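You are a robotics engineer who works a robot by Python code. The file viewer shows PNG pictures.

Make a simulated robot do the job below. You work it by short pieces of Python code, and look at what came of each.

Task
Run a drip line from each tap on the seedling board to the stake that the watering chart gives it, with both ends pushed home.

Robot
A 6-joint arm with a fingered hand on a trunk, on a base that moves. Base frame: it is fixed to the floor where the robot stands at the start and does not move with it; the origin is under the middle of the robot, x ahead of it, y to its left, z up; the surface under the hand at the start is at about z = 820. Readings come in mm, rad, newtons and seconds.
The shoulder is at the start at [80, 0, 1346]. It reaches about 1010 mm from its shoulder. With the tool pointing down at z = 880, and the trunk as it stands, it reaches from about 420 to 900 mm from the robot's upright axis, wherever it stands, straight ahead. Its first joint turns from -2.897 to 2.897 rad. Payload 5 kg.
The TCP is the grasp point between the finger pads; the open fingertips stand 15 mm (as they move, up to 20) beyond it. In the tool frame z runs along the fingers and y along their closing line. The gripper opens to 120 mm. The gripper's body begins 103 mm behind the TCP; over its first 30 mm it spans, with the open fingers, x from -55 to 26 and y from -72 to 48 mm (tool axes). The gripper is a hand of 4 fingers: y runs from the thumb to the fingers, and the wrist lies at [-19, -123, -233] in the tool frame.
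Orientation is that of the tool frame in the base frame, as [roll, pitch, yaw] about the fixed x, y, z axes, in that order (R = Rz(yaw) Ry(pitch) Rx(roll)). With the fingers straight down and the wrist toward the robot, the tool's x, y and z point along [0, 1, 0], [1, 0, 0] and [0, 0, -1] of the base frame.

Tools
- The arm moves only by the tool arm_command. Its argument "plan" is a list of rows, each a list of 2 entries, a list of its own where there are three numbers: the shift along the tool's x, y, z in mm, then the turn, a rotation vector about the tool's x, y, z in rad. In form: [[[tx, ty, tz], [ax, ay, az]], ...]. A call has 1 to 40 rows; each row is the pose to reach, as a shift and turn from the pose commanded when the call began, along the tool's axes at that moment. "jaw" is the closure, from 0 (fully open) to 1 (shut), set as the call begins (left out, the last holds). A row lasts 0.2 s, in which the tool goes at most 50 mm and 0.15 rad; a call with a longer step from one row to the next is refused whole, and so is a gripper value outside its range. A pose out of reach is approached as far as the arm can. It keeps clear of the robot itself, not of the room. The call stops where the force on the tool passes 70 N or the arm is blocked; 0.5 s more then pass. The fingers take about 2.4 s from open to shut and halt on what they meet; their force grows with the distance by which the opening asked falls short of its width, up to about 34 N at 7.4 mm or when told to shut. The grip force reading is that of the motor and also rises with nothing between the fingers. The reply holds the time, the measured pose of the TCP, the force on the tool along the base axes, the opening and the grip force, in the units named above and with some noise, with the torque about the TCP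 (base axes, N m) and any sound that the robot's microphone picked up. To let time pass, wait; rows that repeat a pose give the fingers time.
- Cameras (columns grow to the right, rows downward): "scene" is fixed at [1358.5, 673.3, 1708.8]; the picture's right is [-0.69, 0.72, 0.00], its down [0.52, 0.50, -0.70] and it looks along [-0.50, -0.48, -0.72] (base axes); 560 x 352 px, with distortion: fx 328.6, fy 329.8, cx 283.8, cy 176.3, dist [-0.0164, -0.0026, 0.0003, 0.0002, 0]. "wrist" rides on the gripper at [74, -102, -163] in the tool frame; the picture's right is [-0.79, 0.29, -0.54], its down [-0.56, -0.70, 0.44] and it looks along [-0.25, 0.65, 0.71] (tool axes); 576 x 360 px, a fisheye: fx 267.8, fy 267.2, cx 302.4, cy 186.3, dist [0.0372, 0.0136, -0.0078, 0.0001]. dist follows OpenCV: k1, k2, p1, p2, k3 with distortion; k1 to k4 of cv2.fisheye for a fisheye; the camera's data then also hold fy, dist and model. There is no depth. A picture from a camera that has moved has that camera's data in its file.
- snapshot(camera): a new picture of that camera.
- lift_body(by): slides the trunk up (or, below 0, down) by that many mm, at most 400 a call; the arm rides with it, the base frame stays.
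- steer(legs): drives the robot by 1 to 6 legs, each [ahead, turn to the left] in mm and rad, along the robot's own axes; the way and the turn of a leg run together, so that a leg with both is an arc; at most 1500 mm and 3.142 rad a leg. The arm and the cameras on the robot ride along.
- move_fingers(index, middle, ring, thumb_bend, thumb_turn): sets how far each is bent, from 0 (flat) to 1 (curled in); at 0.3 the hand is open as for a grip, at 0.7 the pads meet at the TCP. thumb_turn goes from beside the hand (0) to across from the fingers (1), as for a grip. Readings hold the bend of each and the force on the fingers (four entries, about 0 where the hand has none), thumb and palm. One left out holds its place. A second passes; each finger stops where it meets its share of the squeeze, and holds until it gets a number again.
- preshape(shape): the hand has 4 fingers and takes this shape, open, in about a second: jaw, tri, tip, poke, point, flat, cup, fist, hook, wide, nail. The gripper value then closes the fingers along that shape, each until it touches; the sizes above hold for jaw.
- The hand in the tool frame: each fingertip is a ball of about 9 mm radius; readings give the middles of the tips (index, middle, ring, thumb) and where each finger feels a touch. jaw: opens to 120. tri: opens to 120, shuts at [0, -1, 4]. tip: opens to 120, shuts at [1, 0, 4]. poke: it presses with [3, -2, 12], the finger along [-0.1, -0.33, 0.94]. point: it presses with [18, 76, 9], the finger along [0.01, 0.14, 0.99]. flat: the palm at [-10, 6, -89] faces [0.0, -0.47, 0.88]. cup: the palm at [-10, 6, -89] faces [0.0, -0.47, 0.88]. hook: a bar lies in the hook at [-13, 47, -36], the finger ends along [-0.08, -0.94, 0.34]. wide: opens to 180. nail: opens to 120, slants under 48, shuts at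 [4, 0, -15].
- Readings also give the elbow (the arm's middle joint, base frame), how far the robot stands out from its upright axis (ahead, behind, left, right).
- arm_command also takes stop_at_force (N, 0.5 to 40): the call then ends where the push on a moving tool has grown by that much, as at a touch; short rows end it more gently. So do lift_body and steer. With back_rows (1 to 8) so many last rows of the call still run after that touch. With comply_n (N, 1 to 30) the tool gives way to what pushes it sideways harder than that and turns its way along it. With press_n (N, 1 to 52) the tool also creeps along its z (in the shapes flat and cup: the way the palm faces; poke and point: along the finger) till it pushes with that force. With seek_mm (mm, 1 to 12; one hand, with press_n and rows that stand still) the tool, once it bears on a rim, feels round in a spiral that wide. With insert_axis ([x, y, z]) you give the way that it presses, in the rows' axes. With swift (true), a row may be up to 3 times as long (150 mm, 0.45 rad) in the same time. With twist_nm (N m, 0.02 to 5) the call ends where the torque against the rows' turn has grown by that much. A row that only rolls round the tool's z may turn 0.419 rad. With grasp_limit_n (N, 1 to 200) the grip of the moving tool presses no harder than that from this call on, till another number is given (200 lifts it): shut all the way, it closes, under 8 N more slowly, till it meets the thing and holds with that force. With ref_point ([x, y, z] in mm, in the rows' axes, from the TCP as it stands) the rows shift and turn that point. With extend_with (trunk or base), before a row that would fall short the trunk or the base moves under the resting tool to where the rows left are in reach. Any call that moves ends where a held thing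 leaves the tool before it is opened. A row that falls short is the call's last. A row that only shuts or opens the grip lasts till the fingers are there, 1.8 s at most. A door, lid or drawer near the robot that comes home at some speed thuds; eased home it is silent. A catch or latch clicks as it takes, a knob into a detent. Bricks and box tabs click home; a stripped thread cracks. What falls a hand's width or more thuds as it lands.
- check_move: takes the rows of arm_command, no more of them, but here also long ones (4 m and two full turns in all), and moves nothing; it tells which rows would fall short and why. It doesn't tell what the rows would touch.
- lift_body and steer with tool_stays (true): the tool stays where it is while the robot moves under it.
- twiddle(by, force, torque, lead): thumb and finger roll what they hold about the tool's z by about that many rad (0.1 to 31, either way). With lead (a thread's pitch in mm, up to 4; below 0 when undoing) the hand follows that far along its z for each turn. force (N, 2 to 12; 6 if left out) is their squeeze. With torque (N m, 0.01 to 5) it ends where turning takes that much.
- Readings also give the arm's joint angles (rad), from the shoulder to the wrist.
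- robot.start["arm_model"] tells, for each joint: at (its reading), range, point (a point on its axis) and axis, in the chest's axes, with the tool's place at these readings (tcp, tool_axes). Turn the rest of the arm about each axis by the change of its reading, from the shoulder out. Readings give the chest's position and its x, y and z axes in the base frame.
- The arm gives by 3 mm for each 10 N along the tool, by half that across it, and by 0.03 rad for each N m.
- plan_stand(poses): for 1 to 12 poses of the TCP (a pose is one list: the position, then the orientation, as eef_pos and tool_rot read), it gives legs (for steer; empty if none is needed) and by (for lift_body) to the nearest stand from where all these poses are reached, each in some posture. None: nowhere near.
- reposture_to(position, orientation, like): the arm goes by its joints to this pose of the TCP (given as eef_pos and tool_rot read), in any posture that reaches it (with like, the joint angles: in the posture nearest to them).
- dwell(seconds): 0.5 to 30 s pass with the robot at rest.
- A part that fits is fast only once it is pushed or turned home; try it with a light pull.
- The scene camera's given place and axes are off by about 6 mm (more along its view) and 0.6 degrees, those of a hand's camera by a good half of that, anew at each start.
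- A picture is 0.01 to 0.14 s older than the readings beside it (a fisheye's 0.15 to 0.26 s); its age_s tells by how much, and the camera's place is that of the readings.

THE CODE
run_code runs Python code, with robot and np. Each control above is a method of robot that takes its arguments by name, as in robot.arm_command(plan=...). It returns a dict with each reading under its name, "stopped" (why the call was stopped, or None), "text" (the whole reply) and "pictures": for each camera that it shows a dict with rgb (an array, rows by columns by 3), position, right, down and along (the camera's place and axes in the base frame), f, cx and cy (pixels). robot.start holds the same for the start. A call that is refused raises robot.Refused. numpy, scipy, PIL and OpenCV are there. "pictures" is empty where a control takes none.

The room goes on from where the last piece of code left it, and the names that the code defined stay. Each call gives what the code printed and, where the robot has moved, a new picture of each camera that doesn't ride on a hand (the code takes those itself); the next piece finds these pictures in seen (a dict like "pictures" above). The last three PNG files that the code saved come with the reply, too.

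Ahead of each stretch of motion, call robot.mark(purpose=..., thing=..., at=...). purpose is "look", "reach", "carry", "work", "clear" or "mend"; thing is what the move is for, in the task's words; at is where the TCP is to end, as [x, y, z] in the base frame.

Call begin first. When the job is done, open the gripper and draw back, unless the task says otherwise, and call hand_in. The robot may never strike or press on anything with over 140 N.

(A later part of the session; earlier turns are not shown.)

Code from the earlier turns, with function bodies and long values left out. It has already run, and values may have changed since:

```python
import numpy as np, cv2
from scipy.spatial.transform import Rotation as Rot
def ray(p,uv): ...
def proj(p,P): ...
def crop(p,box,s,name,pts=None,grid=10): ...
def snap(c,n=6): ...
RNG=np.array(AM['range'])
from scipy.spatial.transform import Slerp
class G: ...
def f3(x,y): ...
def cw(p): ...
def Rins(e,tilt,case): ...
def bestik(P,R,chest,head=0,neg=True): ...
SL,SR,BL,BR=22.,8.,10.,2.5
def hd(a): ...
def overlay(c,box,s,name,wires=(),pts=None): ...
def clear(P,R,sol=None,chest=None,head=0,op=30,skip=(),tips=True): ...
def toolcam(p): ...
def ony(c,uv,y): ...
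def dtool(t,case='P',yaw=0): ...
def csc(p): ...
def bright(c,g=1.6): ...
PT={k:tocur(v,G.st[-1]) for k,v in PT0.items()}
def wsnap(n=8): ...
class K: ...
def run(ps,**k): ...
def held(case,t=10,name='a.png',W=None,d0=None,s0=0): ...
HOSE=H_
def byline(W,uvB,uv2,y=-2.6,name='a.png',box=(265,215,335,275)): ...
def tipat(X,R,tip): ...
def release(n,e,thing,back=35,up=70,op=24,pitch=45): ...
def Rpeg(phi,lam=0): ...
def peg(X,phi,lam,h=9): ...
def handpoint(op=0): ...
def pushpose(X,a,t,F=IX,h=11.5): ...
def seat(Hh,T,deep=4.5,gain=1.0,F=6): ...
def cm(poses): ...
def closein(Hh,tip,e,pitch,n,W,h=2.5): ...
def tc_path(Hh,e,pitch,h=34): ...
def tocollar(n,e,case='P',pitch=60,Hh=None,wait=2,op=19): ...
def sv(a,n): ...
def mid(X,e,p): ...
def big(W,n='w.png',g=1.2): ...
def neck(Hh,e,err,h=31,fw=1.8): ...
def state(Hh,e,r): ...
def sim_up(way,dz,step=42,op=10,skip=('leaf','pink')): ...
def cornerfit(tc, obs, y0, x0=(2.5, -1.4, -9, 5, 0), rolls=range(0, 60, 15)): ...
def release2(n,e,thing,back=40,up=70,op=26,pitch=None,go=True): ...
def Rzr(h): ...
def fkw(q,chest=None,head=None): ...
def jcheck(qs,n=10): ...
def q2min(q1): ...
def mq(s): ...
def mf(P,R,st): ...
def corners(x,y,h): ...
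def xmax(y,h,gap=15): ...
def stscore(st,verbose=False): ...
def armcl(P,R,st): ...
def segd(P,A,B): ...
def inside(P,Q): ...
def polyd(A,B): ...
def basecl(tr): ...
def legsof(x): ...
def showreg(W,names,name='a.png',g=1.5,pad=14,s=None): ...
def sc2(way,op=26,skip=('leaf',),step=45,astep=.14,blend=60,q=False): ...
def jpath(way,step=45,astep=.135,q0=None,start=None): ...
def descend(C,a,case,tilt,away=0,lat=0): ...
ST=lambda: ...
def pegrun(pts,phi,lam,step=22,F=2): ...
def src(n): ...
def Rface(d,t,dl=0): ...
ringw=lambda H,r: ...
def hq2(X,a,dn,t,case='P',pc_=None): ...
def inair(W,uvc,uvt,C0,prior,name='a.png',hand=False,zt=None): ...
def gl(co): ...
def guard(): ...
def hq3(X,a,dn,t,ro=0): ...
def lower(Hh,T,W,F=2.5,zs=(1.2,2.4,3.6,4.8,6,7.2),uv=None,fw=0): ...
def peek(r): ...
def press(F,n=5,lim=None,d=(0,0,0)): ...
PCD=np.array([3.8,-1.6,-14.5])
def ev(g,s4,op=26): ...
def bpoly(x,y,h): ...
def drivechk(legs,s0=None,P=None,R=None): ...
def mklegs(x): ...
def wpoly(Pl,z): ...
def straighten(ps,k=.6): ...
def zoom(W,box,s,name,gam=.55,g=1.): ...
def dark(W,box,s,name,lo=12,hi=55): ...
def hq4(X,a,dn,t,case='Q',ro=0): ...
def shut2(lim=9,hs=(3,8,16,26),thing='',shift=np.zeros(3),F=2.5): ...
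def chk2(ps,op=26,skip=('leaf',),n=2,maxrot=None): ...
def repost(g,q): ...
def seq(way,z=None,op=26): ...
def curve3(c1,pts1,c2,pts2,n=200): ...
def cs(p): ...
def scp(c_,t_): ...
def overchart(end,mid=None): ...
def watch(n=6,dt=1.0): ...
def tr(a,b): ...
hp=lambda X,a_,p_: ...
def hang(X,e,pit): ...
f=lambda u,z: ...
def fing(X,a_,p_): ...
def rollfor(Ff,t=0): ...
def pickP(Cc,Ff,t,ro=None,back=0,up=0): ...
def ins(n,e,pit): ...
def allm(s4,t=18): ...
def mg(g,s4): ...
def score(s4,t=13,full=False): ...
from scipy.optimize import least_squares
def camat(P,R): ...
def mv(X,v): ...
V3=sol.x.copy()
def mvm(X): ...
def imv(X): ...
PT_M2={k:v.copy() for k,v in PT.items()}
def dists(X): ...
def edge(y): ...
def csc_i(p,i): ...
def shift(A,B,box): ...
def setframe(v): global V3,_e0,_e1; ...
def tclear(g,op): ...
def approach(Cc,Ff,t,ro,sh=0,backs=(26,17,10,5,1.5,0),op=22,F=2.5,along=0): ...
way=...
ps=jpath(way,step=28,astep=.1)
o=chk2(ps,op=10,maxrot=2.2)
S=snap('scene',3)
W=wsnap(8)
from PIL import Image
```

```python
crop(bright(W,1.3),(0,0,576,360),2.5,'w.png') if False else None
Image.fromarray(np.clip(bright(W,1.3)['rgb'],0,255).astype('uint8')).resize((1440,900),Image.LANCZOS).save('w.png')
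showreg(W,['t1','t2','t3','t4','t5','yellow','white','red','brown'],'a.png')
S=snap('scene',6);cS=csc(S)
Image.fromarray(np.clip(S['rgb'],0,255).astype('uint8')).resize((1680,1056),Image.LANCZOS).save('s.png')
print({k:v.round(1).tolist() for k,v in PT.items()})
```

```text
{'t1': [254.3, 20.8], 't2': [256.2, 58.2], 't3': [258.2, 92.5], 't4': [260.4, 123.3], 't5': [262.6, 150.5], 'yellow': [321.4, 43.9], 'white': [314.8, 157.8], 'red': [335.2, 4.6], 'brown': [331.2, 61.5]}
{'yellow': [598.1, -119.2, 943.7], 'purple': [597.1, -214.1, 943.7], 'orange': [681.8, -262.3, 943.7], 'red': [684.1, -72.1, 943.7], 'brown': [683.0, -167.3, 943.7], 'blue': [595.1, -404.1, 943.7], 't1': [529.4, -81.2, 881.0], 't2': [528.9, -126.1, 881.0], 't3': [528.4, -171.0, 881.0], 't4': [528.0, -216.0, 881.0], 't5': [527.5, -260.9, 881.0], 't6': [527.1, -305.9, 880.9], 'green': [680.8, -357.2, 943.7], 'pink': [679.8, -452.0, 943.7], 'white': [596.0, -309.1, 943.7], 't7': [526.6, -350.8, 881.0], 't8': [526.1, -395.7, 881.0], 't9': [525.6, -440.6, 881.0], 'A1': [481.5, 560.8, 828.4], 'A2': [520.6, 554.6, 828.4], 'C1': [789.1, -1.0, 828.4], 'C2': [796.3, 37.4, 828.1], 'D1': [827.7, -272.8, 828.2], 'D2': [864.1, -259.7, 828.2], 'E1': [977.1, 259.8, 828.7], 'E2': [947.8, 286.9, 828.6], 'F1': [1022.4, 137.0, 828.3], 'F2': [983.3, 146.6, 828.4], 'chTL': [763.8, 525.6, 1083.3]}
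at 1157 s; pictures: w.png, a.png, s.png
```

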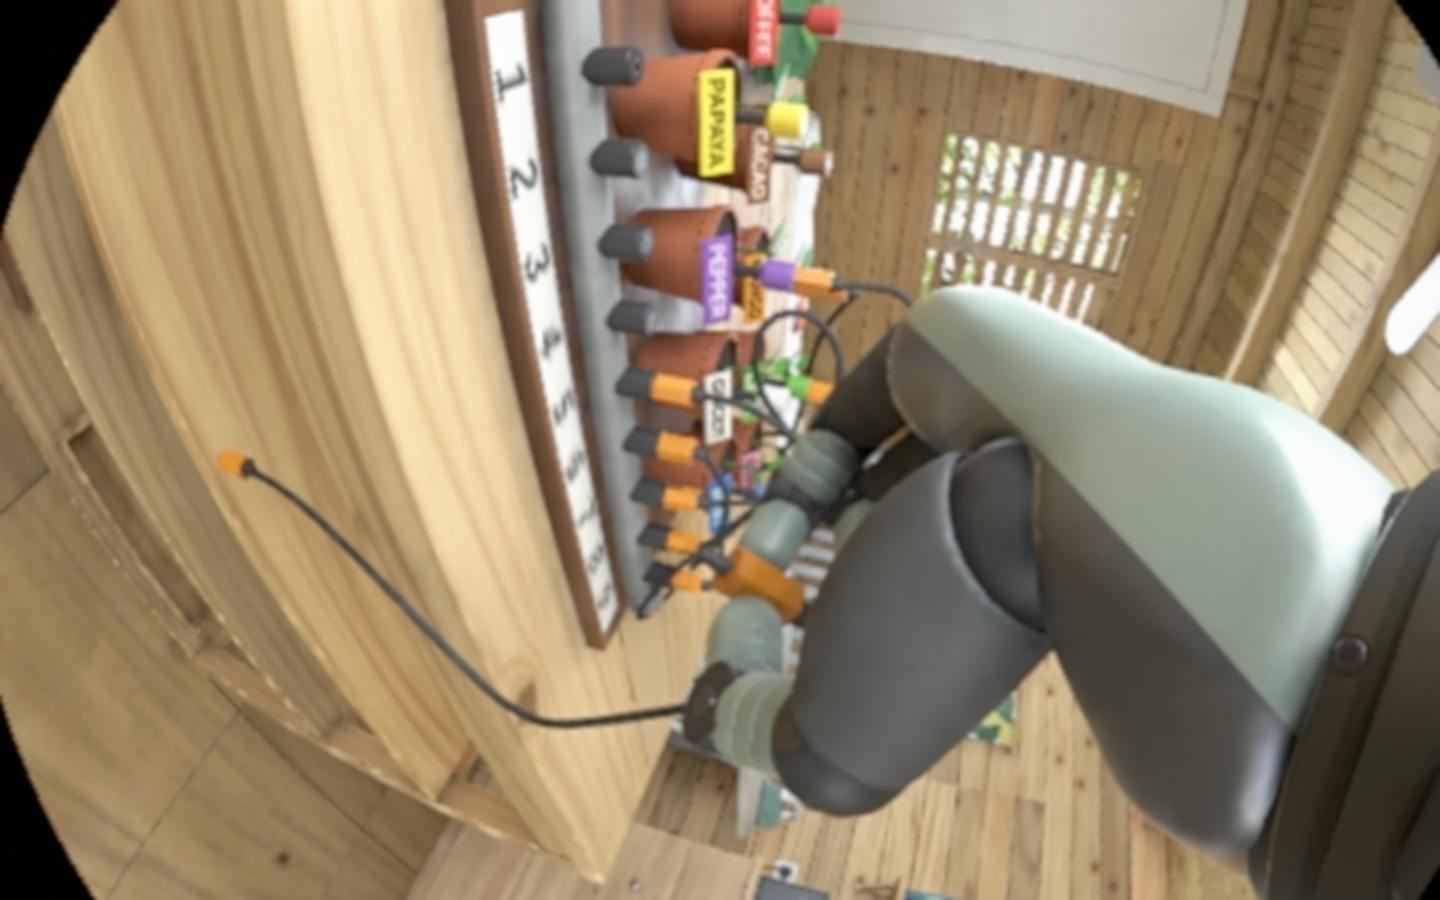

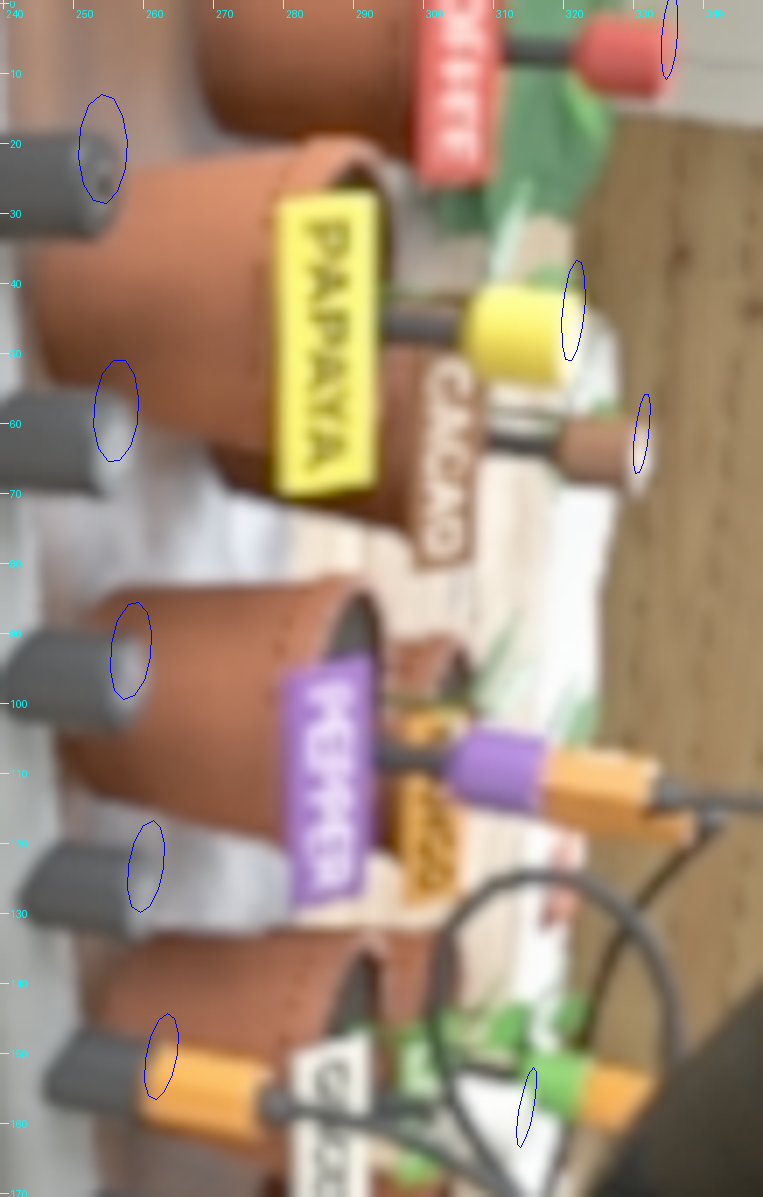

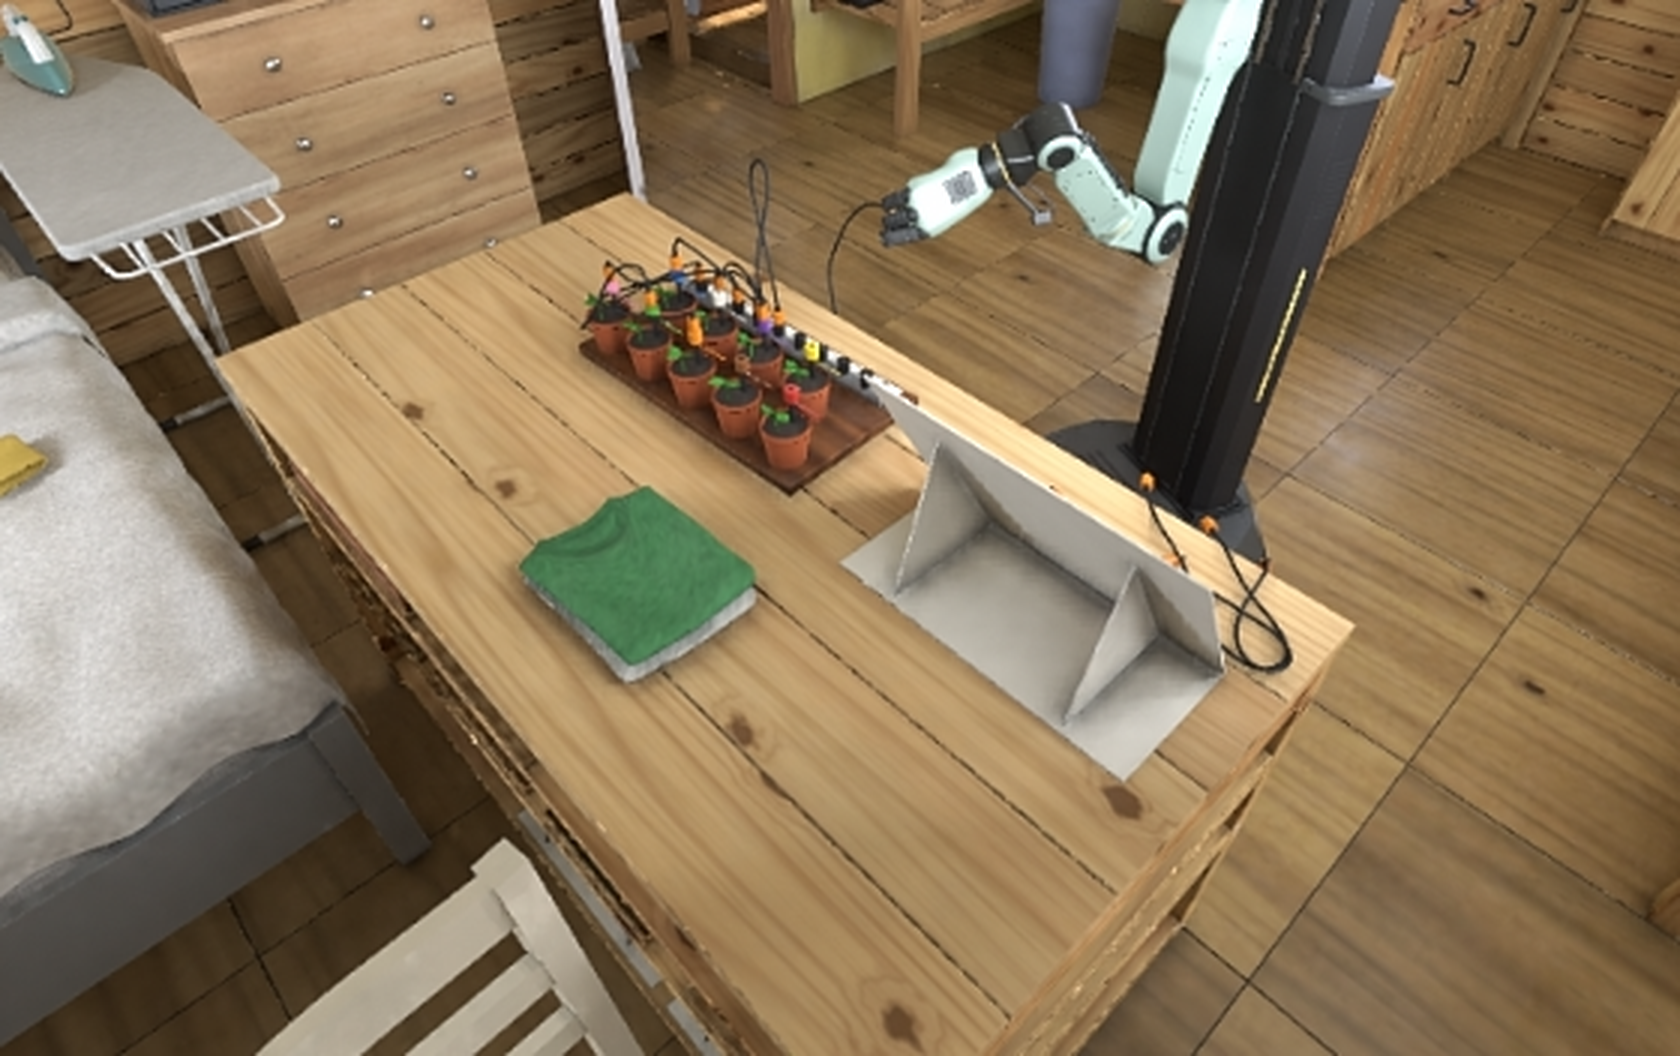

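```python
c=cw(W)
obs={'t1':(253.6,26.3),'t2':(255.4,62.7),'t3':(257.2,96.8),'t4':(259.5,126.8),'yellow':(320.2,47.8),'red':(334,8.2),'brown':(330,64.3)}
def res(v): return np.r_[np.concatenate([proj(c,mv(PT_M2[n],v))-np.array(u) for n,u in obs.items()]),v[2]/.01*.5]
so=least_squares(res,V3,x_scale=[1,1,.003]);print(so.x,np.abs(so.fun).round(1))
held('P',16,'b.png',W=W)
crop(bright(W,1.4),(255,195,335,275),11,'w.png')
print(PCD, G.r['touch'], G.r['fingertips'])
```

```text
[-1.04  2.07  0.  ] [0.3 0.8 0.1 0.2 0.3 0.2 0.3 0.7 0.5 0.1 0.6 0.4 0.7 0.4 0. ]
cost 0.295 C [ 3.9  -1.67 -9.22] d [1.   0.08 0.02] tilt 1.0 yaw 4.6 tip [24.33 -0.01 -8.87] pinch along 0.2 off [ 0.04 -0.35 -0.78]
[  3.8  -1.6 -14.5] [[5.0, 6.3, -15.1], None, None, [3.5, -7.8, -18.1]] [[5.2, 12.1, -14.1], [-11.7, -3.4, -69.2], [-33.4, -5.4, -78.3], [2.0, -16.1, -16.3]]
at 1157 s; pictures: b.png, w.png
```

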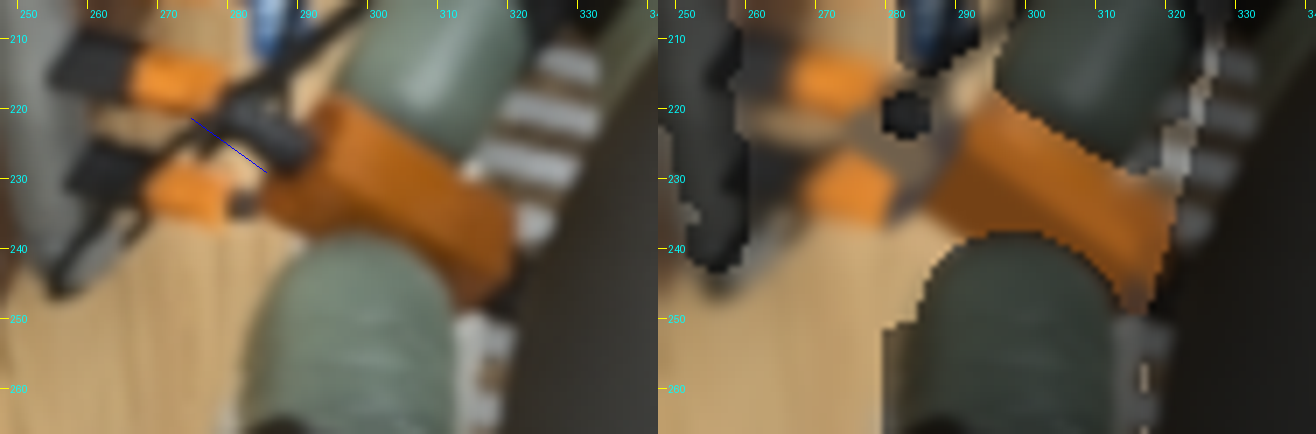

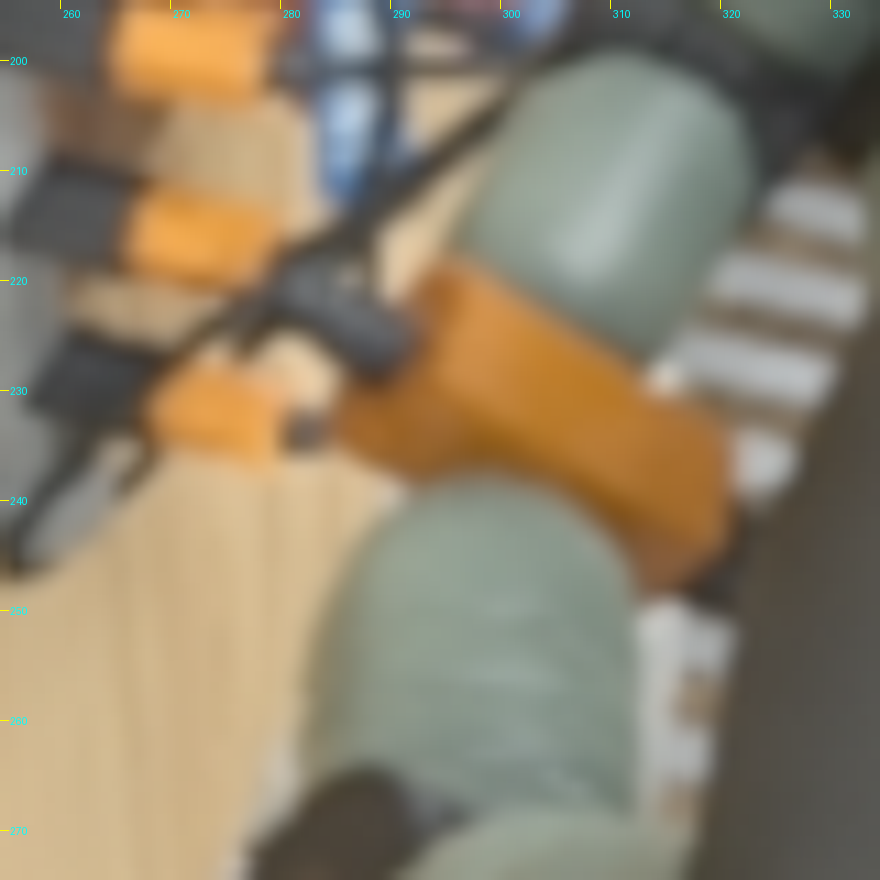

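```python
setframe([-1,2.1,0])
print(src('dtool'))
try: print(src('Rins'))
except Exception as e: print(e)
print(Rins(-45,15,'P').round(2), Rins(0,0,'P').round(2), Rins(0,20,'P').round(2))
byline(W,(290.3,226.3),(280.2,220),y=-2.0,name='a.png',box=(265,200,335,265))
Ch0=np.array([3.8,-2,-17.])
for t in (5,16):
    d=dtool(t,'P');print(t,d,proj(toolcam(W),np.array([Ch0+20.5*d+11*d,Ch0+11*d,Ch0-11*d])).round(1))
print(SL,SR,BL)
```

```text
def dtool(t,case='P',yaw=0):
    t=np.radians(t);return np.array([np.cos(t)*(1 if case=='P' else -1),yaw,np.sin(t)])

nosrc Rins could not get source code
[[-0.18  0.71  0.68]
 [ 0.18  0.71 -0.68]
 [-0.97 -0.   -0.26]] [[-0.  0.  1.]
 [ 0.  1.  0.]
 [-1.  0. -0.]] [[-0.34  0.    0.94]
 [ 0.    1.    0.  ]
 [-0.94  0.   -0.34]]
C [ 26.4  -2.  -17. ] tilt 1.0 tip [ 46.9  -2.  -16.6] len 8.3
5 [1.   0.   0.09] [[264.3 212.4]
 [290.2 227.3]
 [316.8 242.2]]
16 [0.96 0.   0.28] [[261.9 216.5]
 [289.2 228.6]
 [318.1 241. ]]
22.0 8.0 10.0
at 1157 s; pictures: a.png
```

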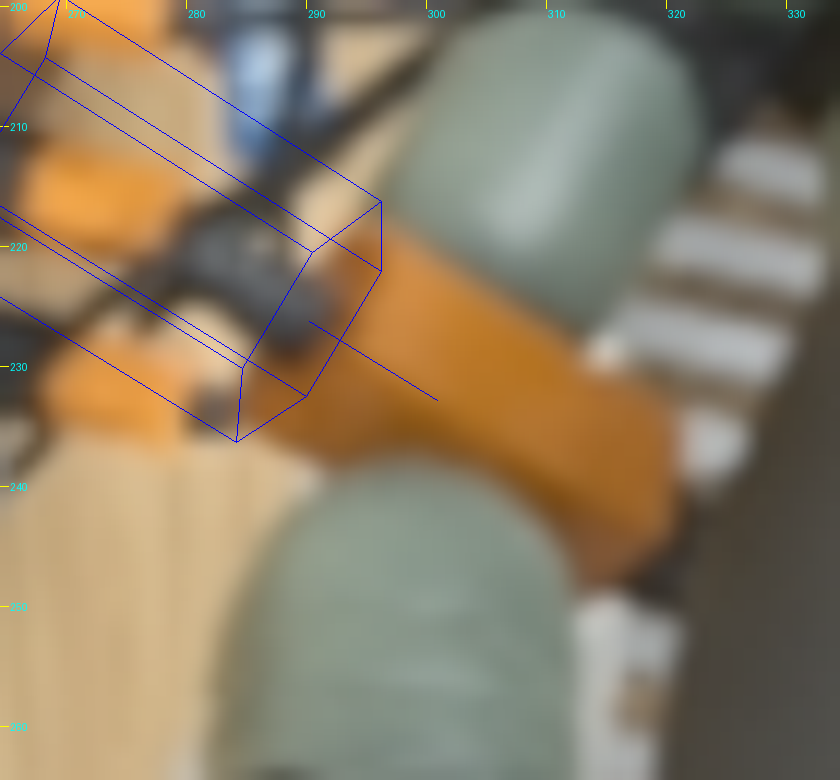

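```python
byline(W,(317,243),(290.3,226.3),y=-2.0,name='a.png',box=(265,200,335,265))
print([edge(y) for y in (-300,-200,-100,0)])
for e in (-55,-45,-35):
  for pit in (2,6,10,14):
    g=tipat(PT['t4']-[0,0,9.5],Rins(e,pit,'P'),K.tip);s=bestik(*g,G.chest,G.head)
    print(e,pit,None if s is None else (round(float(mq(s)),2),np.round(s[0],2).tolist(),clear(*g,s,G.chest,G.head,12,('leaf','t4'))[:4]))
```

```text
C [  3.1  -2.  -17.2] tilt 0.1 tip [ 23.6  -2.  -17.1] len 23.3
[np.float64(383.2697197539303), np.float64(388.3278195488722), np.float64(393.38591934381407), np.float64(398.444019138756)]
-55 2 (0.38, [-0.09, 0.11, 0.0, 1.58, 0.1, -0.15, -1.65], [(-1.1, 't2', 'hand'), (1.8, 'labels', 'hand'), (4.2, 't3', 'hand'), (10.2, 'board', 'hand')])
-55 6 (0.39, [-0.08, 0.12, 0.0, 1.62, 0.1, -0.25, -1.6], [(0.9, 'labels', 'hand'), (3.0, 't2', 'hand'), (5.8, 't3', 'hand'), (14.4, 'pots', 'hand')])
-55 10 (0.4, [-0.08, 0.13, 0.0, 1.64, 0.1, -0.34, -1.57], [(0.1, 'labels', 'hand'), (7.3, 't2', 'hand'), (7.6, 't3', 'hand'), (13.3, 'pots', 'hand')])
-55 14 (0.42, [-0.07, 0.15, 0.0, 1.66, 0.12, -0.44, -1.54], [(-0.7, 'labels', 'hand'), (9.6, 't3', 'hand'), (11.6, 't2', 'hand'), (12.2, 'pots', 'hand')])
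-45 2 (0.36, [0.01, 0.11, 0.0, 1.58, 1.1, -0.33, -2.64], [(1.1, 't3', 'hand'), (5.0, 't2', 'hand'), (6.3, 'labels', 'hand'), (11.6, 'board', 'hand')])
-45 6 (0.39, [0.02, 0.12, 0.0, 1.61, 0.89, -0.39, -2.38], [(2.8, 't3', 'hand'), (5.4, 'labels', 'hand'), (7.7, 't2', 'hand'), (14.2, 't5', 'hand')])
-45 10 (0.41, [0.02, 0.14, 0.0, 1.64, 0.74, -0.46, -2.2], [(4.4, 'labels', 'hand'), (4.8, 't3', 'hand'), (10.7, 't2', 'hand'), (12.9, 't5', 'hand')])
-45 14 (0.42, [0.02, 0.15, 0.0, 1.66, 0.64, -0.54, -2.06], [(3.4, 'labels', 'hand'), (6.9, 't3', 'hand'), (11.4, 't5', 'hand'), (13.8, 't2', 'hand')])
-35 2 (0.14, [0.11, 0.14, 0.0, 1.54, 1.34, -0.58, -2.86], [(-0.9, 't3', 'hand'), (10.0, 't2', 'hand'), (11.0, 'labels', 'hand'), (11.0, 't5', 'hand')])
-35 6 (0.32, [0.11, 0.15, 0.0, 1.57, 1.19, -0.61, -2.68], [(0.5, 't3', 'hand'), (9.6, 't5', 'hand'), (9.9, 'labels', 'hand'), (11.8, 't2', 'hand')])
-35 10 (0.44, [0.11, 0.17, 0.0, 1.6, 1.06, -0.66, -2.51], [(1.9, 't3', 'hand'), (8.2, 't5', 'hand'), (8.7, 'labels', 'hand'), (13.8, 't2', 'hand')])
-35 14 (0.46, [0.11, 0.19, 0.0, 1.61, 0.96, -0.71, -2.37], [(3.3, 't3', 'hand'), (6.8, 't5', 'hand'), (7.6, 'labels', 'hand'), (15.8, 'board', 'hand')])
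at 1157 s; pictures: a.png
```

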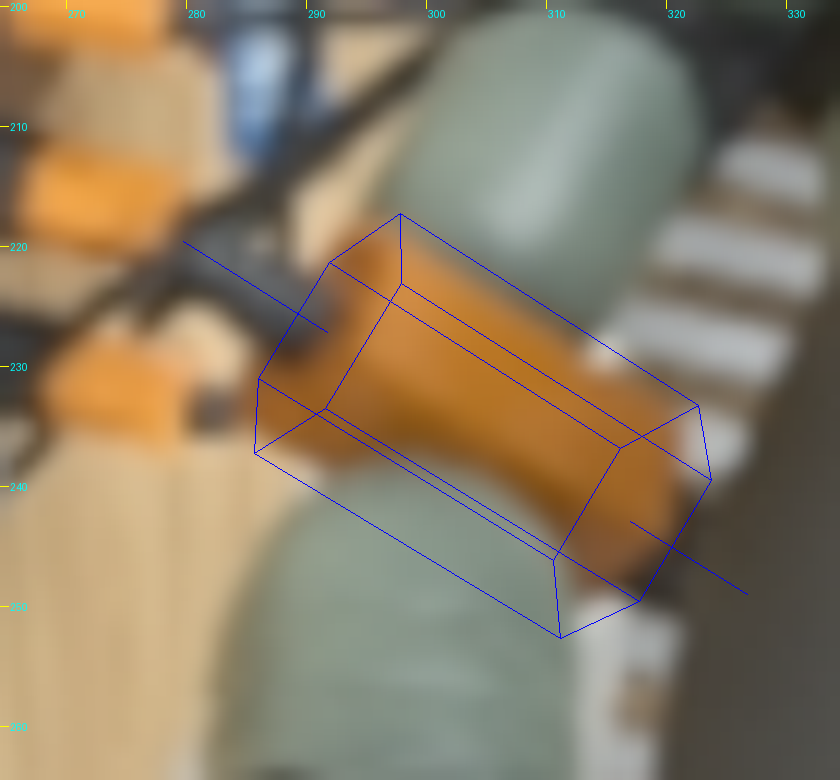

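```python
tc=toolcam(W)
for yw in (-.12,-.06,0,.05):
    B=ony(tc,(317,243),-1.2-11*yw);T=ony(tc,(290.3,226.3),-1.2+11*yw);d=(T-B)/np.linalg.norm(T-B);print(yw,((B+T)/2).round(1),d.round(2),np.degrees(np.arcsin(d[2])).round(1),np.linalg.norm(T-B).round(1))
c=cw(W)
pts2=np.array([(883,205),(862,207),(843,228),(831,260),(831,290),(835,312)])/3-1/3
pw=np.array([(685,711),(620,719),(560,723),(520,712),(470,672),(420,620),(360,560),(300,505),(250,470)])/2.5-.3
for a,b in zip(pw,curve3(c,pw,cS,pts2)): print(a,b)
print(G.P+G.R@K.Ch, c['position'], ray(c,(92.7,185)))
print(HOSE.keys())
```

```text
-0.12 [  3.1  -1.2 -16. ] [ 0.98 -0.1  -0.15] -8.7 25.7
-0.06 [  3.1  -1.2 -16. ] [ 1.   -0.05 -0.08] -4.5 24.4
0 [  3.2  -1.2 -16. ] [1. 0. 0.] 0.1 23.4
0.05 [  3.3  -1.2 -16. ] [1.   0.05 0.07] 4.3 22.8
[273.7 284.1] [(np.float64(0.3), [350, -287, 963])]
[247.7 287.3] [(np.float64(0.1), [346, -307, 933])]
[223.7 288.9] [(np.float64(0.4), [341, -325, 901])]
[207.7 284.5] [(np.float64(0.5), [341, -330, 877])]
[187.7 268.5] [(np.float64(0.3), [349, -324, 845])]
[167.7 247.7] [(np.float64(0.4), [360, -310, 812])]
[143.7 223.7] []
[119.7 201.7] []
[ 99.7 187.7] []
[ 347.69 -186.83  993.68] [ 239.97  -36.98 1020.6 ] [ 0.32 -0.5  -0.8 ]
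dict_keys(['D', 'C', 'E', 'A'])
at 1157 s; pictures: none, as the robot has not moved
```

```python
K.d=dtool(3);K.Ch=np.array([3.3,-1.6,-16.6]);K.tip=K.Ch+20.5*K.d
hov=tipat(PT['t4']+[0,0,17],Rins(-45,7,'P'),K.tip)
way=[tipat((440,-218,940),Rins(-62,3,'P'),K.tip),tipat(PT['t4']+[-22,6,24],Rins(-47,7,'P'),K.tip),hov]
ps=jpath(way,step=35);print(len(ps));ok=chk2(ps,12,('leaf',));print(cm(ps))
for p in ps: print((p[0]+p[1]@K.tip).round())
```

```text
12
turn 1.09 net 0.85 way 247 q7 -2.20..-0.78
rows 12 marg 0.22 maxdq 0.34 [(19.3, 't5', 'hand', 11), (20.4, 'h_A', 'hand', 11)] ok
ok
[ 357. -183.  974.]
[ 377. -191.  976.]
[ 395. -196.  978.]
[ 411. -198.  979.]
[ 426. -200.  979.]
[ 437. -206.  969.]
[ 440. -217.  942.]
[ 446. -223.  914.]
[ 469. -219.  901.]
[ 497. -214.  905.]
[ 517. -218.  902.]
[ 525. -221.  898.]
at 1157 s; pictures: scene
```

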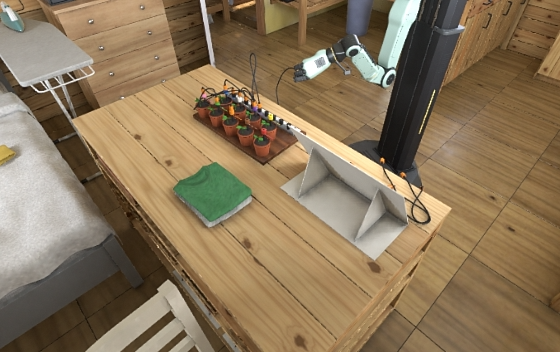

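```python
def cpath(way,pt,step=35,astep=.12,start=None):
    P0,R0=start or (G.cP,G.cR);poses=[(P0,R0)]+list(way)
    X=np.array([p+R@pt for p,R in poses]);Rs=Rot.from_matrix([p[1] for p in poses])
    dt=[max(np.linalg.norm(a-b)/step,(Rs[i].inv()*Rs[i+1]).magnitude()/astep,.3) for i,(a,b) in enumerate(zip(X,X[1:]))];t=np.r_[0,np.cumsum(dt)]
    from scipy.interpolate import CubicSpline
    f=CubicSpline(t,X,bc_type='natural') if len(X)>2 else (lambda u:X[0]+np.outer(u,X[1]-X[0])/t[-1]);sl=Slerp(t,Rs)
    n=int(np.ceil(t[-1]))+2;w=np.ones(n);w[0]=.5;w[-1]=.3;w[-2]=.7 if n>3 else w[-2];u=np.minimum(np.cumsum(w)/w.sum()*t[-1],t[-1])
    return [(x-R@pt,R) for x,R in zip(f(u),sl(u).as_matrix())]
way=[tipat((450,-208,940),Rins(-60,4,'P'),K.tip),hov]
ps=cpath(way,K.tip,step=28);ps.append(ps[-1]);ok=chk2(ps,12,('leaf',))
print([(p[0]+p[1]@K.tip).round().tolist() for p in ps])
assert ok
robot.mark(purpose='carry',thing='drip line to tap 4',at=hov[0].round().tolist())
r=run(ps,stop_at_force=None) if False else run(ps)
W=wsnap(12);K.W=W;print(r['touch'],r['ft_force'])
def wfull(W,g=1.3,name='a.png'): Image.fromarray(np.clip(bright(W,g)['rgb'],0,255).astype('uint8')).resize((1440,900),Image.LANCZOS).save(name)
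wfull(W)
crop(bright(W,1.6),(235,190,335,265),11,'w.png');print(proj(cw(W),PT['t4']))
```

```text
turn 0.95 net 0.85 way 204 q7 -2.20..-0.80
rows 12 marg 0.22 maxdq 0.30 [(19.3, 't5', 'hand', 10), (20.4, 'h_A', 'hand', 10)] ok
[[355.0, -181.0, 972.0], [370.0, -186.0, 969.0], [385.0, -191.0, 965.0], [401.0, -196.0, 960.0], [418.0, -201.0, 954.0], [437.0, -205.0, 946.0], [457.0, -209.0, 937.0], [479.0, -213.0, 925.0], [502.0, -217.0, 912.0], [518.0, -220.0, 902.0], [525.0, -221.0, 898.0], [525.0, -221.0, 898.0]]
t 1159.1 P [540.9, -231.8, 922.7] F [0.0, -0.5, -0.7] w 8.9 ff 7.7 7.7 ['touch: [[5.4, 6.2, -15.7], -, -, [3.8, -8.2, -16.9]]'] 
[[5.4, 6.2, -15.7], None, None, [3.8, -8.2, -16.9]] [0.0, -0.5, -0.7]
[253.48 207.87]
at 1159 s; pictures: scene, a.png, w.png
```

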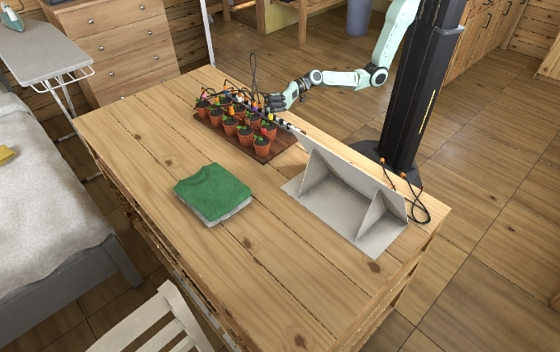

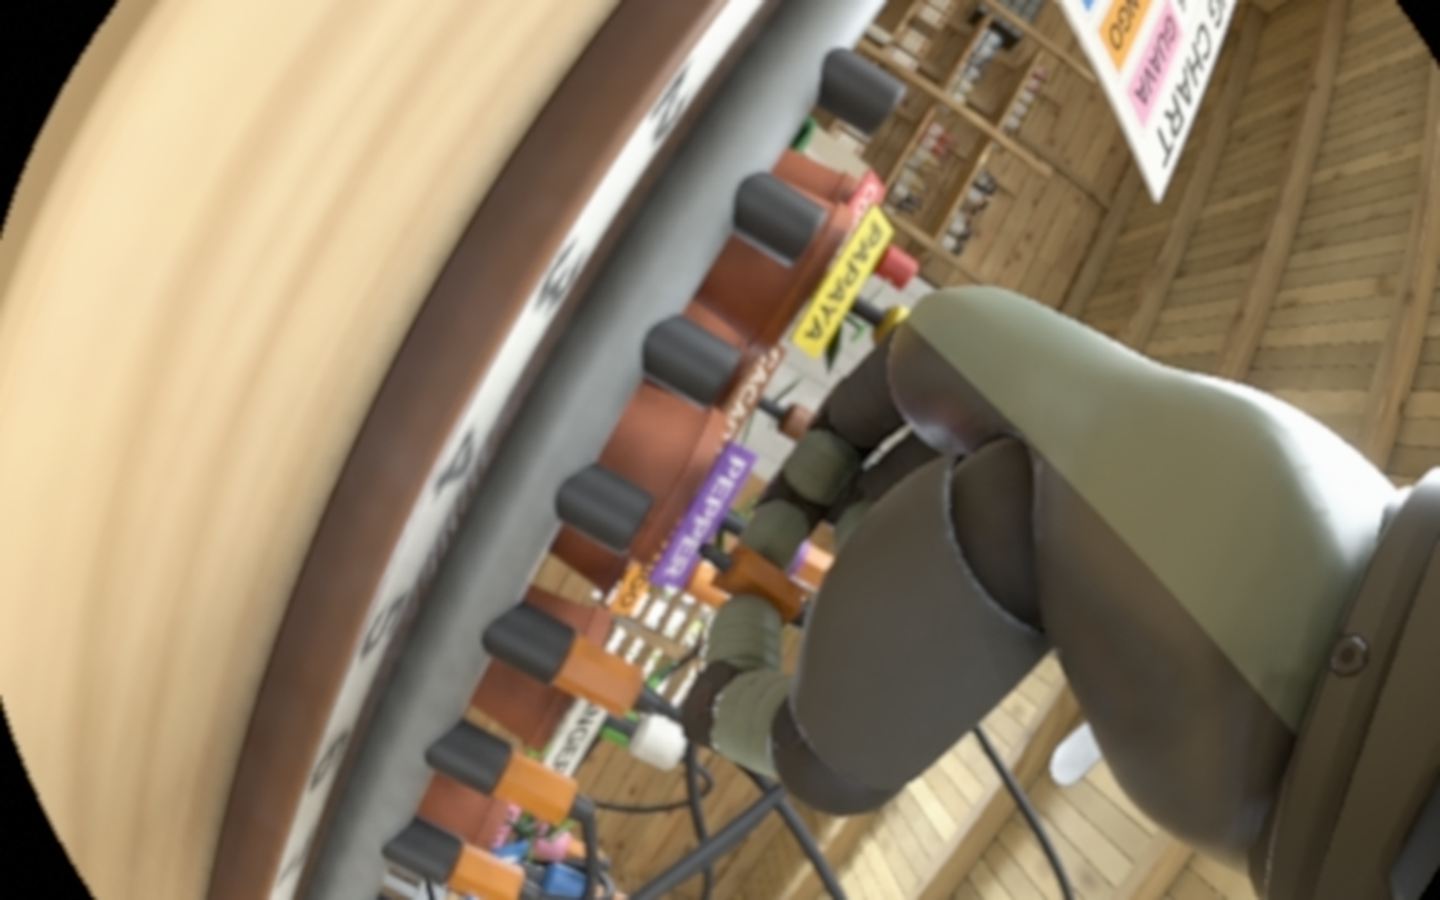

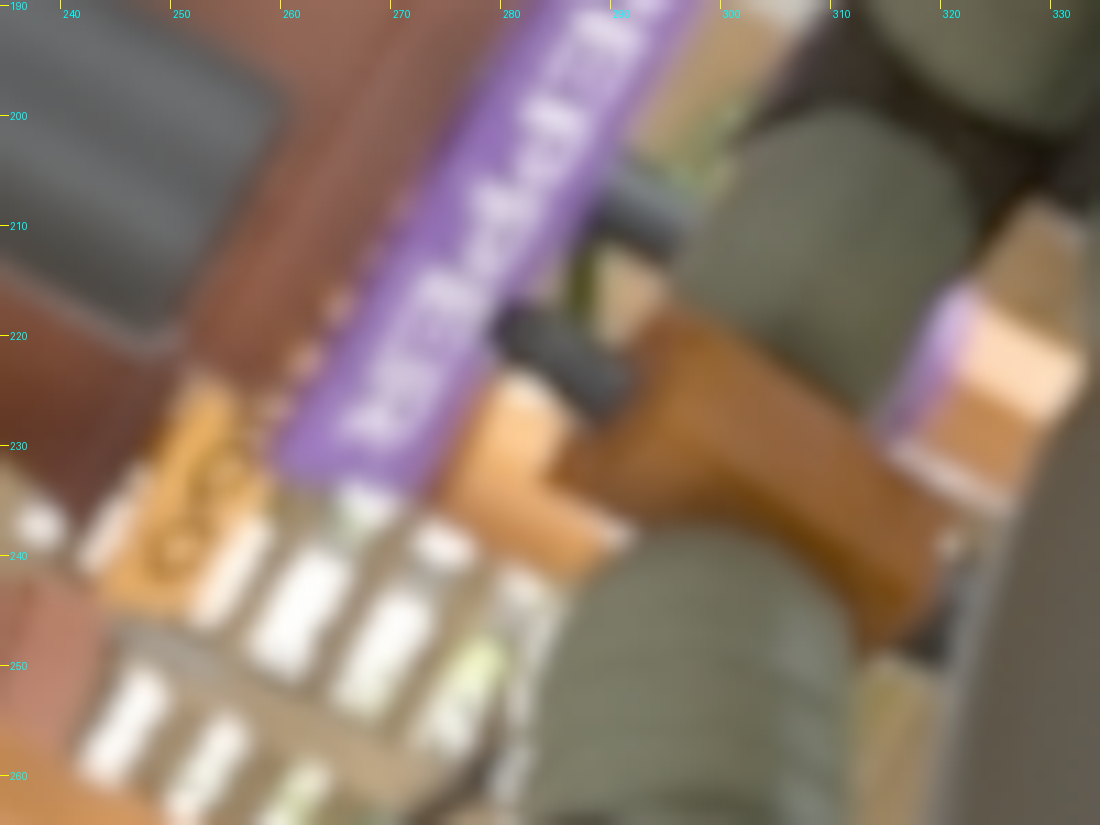

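```python
def cyl(n,c,r=9.,h=18,v=np.zeros(3)):
    X=PT[n]+v;u=X-np.array(c['position']);u[2]=0;u/=np.linalg.norm(u);l=np.cross([0,0,1.],u)
    return np.array([[X+r*hd(a),X+r*hd(a+30)] for a in range(0,360,30)]+[[X+s*r*l,X+s*r*l-[0,0,h]] for s in(-1,1)])
c=cw(W)
overlay(cw(bright(W,1.7)),(215,110,315,240),10,'a.png',[cyl(n,c) for n in('t3','t4')])
overlay(cw(bright(W,1.7)),(285,10,375,115),11,'b.png',[cyl(n,c) for n in('t1','t2')])
overlay(cw(bright(W,1.7)),(145,230,285,360),9,'c.png',[cyl(n,c) for n in('t5','t6','t7')]+[cyl('white',c,10)])
print({n:proj(c,PT[n]).round(1).tolist() for n in ('t1','t2','t3','t4','t5','t6','t7','white','brown')},c['position'])
```

```text
{'t1': [353.6, 41.9], 't2': [322.1, 92.2], 't3': [287.6, 149.2], 't4': [253.5, 207.9], 't5': [223.3, 261.9], 't6': [198.4, 307.8], 't7': [179.0, 345.1], 'white': [269.3, 299.7], 'brown': [325.1, 173.1]} [ 349.85 -181.9   873.21]
at 1159 s; pictures: a.png, b.png, c.png
```

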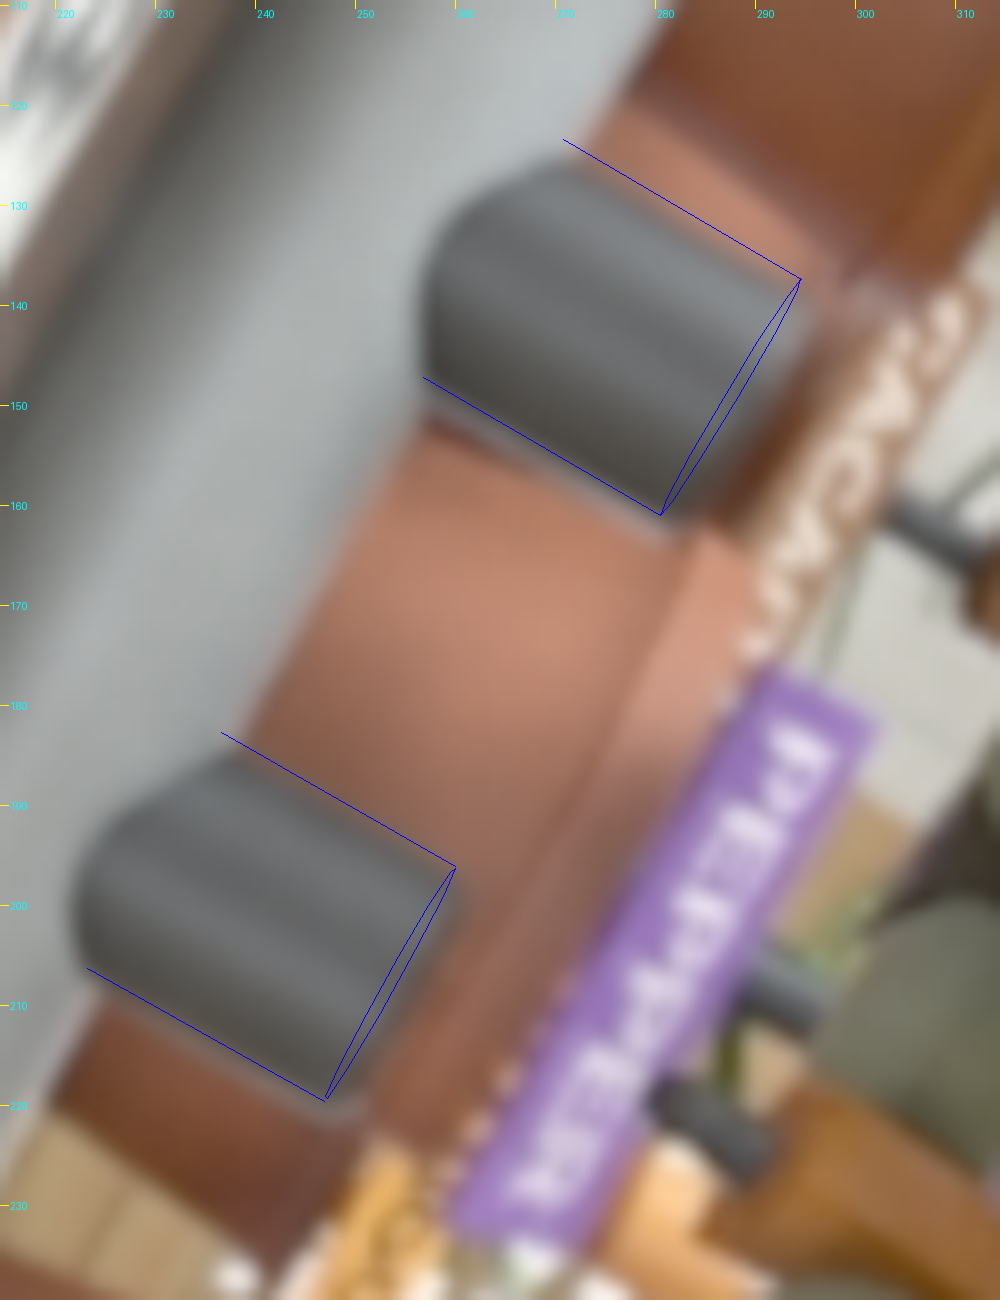

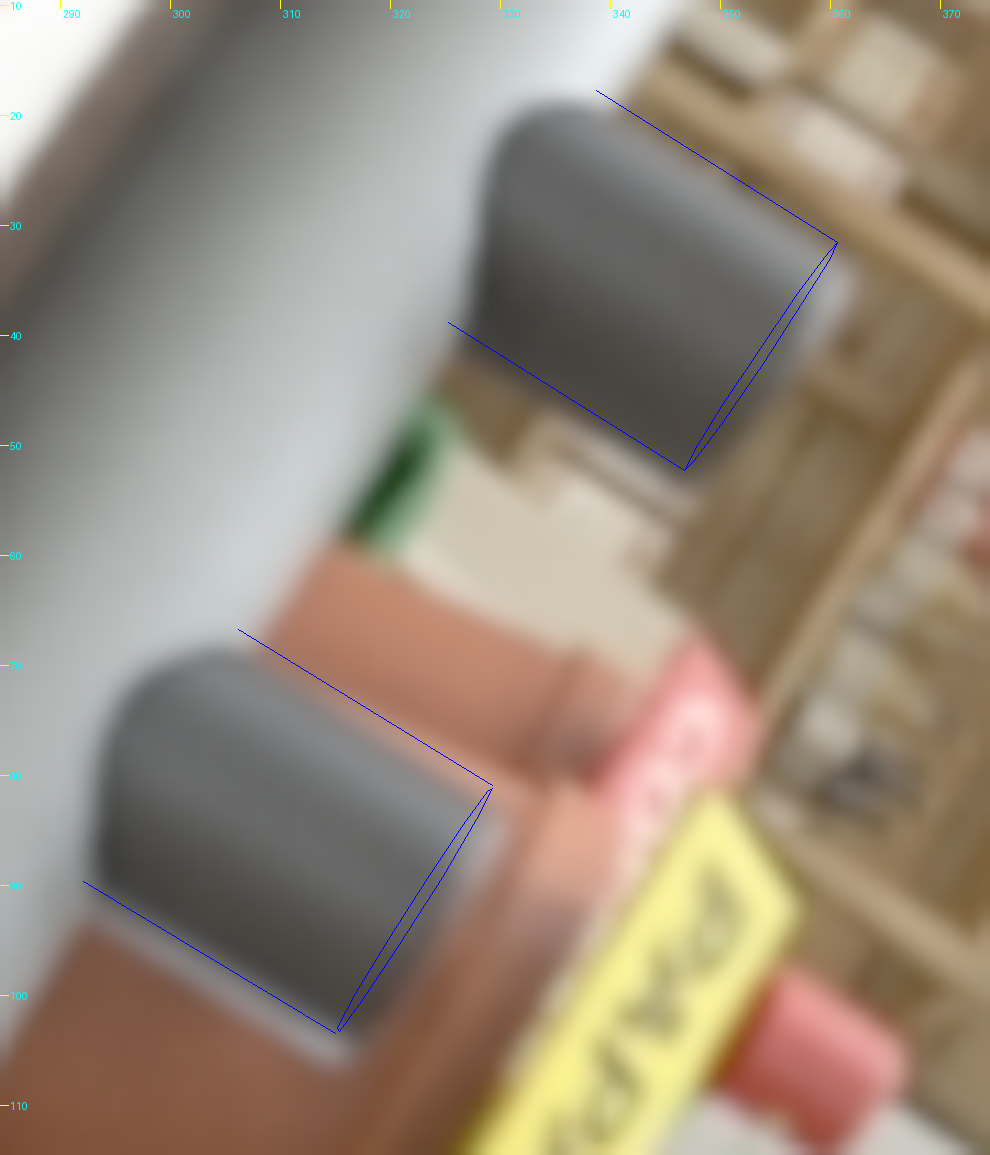

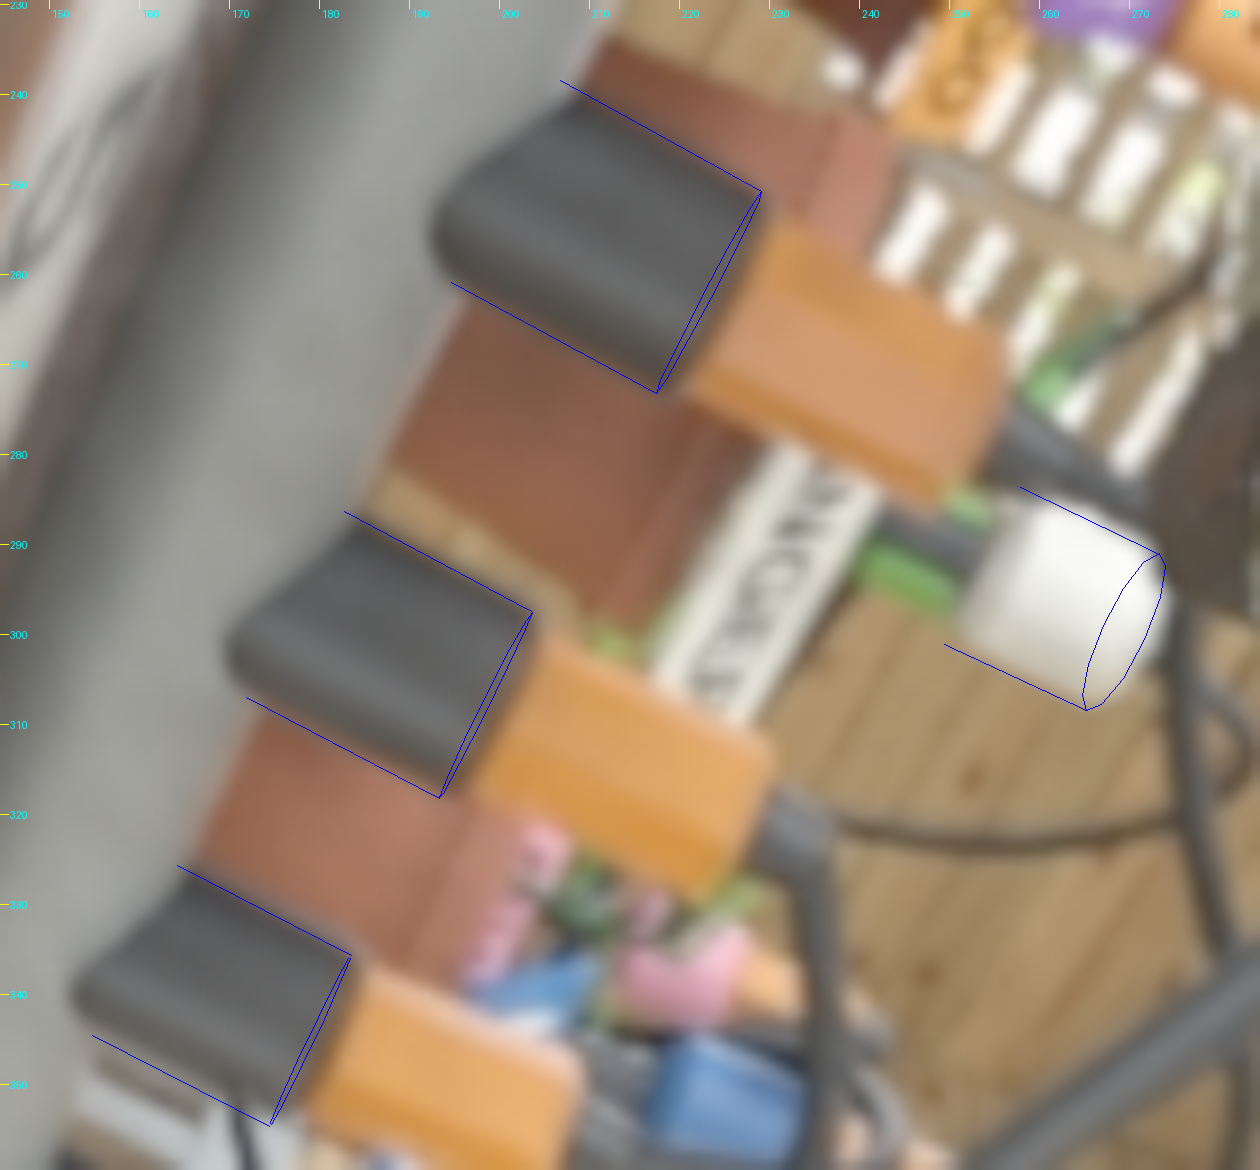

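```python
off={'t1':(1.3,2.3),'t2':(1.2,2.5),'t3':(1.2,2.5),'t4':(1.0,2.0),'t5':(1,1.3),'t6':(.8,1),'t7':(.8,.7)}
so=least_squares(lambda v:np.concatenate([proj(c,PT[n]+v)-proj(c,PT[n])-o for n,o in off.items()]),np.zeros(3));print(so.x,so.fun.round(1))
Hh=PT['t4']+so.x
for y in(-1.5,-2.5,-3.5):
    tip=ony(toolcam(W),(280.2,219.3),y);print(tip.round(1),(W['P']+W['R']@tip-Hh).round(1))
byline(W,(317,243.3),(290,226),y=-1.6,name='a.png',box=(265,200,335,265))
print(W['R'].round(3), G.r['fingertips'])
S=snap('scene',6);cS=csc(S);crop(S,(200,40,340,150),9,'s.png')
```

```text
[ 0.48 -0.89  1.31] [-0.5 -0.1 -0.3 -0.2 -0.2 -0.3  0.1 -0.1  0.2  0.3  0.5  0.3  0.4  0.3]
[ 23.9  -1.5 -17. ] [-0.8  3.  18.1]
[ 24.3  -2.5 -18.5] [-2.6  3.4 17.8]
[ 24.8  -3.5 -19.9] [-4.4  3.7 17.5]
C [  2.6  -1.6 -16.4] tilt -0.9 tip [ 23.1  -1.6 -16.8] len 23.9
[[-0.09  0.71  0.7 ]
 [ 0.09  0.71 -0.7 ]
 [-0.99  0.   -0.12]] [[5.2, 12.1, -14.1], [-11.7, -3.4, -69.2], [-33.4, -5.4, -78.3], [4.0, -15.3, -16.6]]
at 1163 s; pictures: a.png, s.png
```

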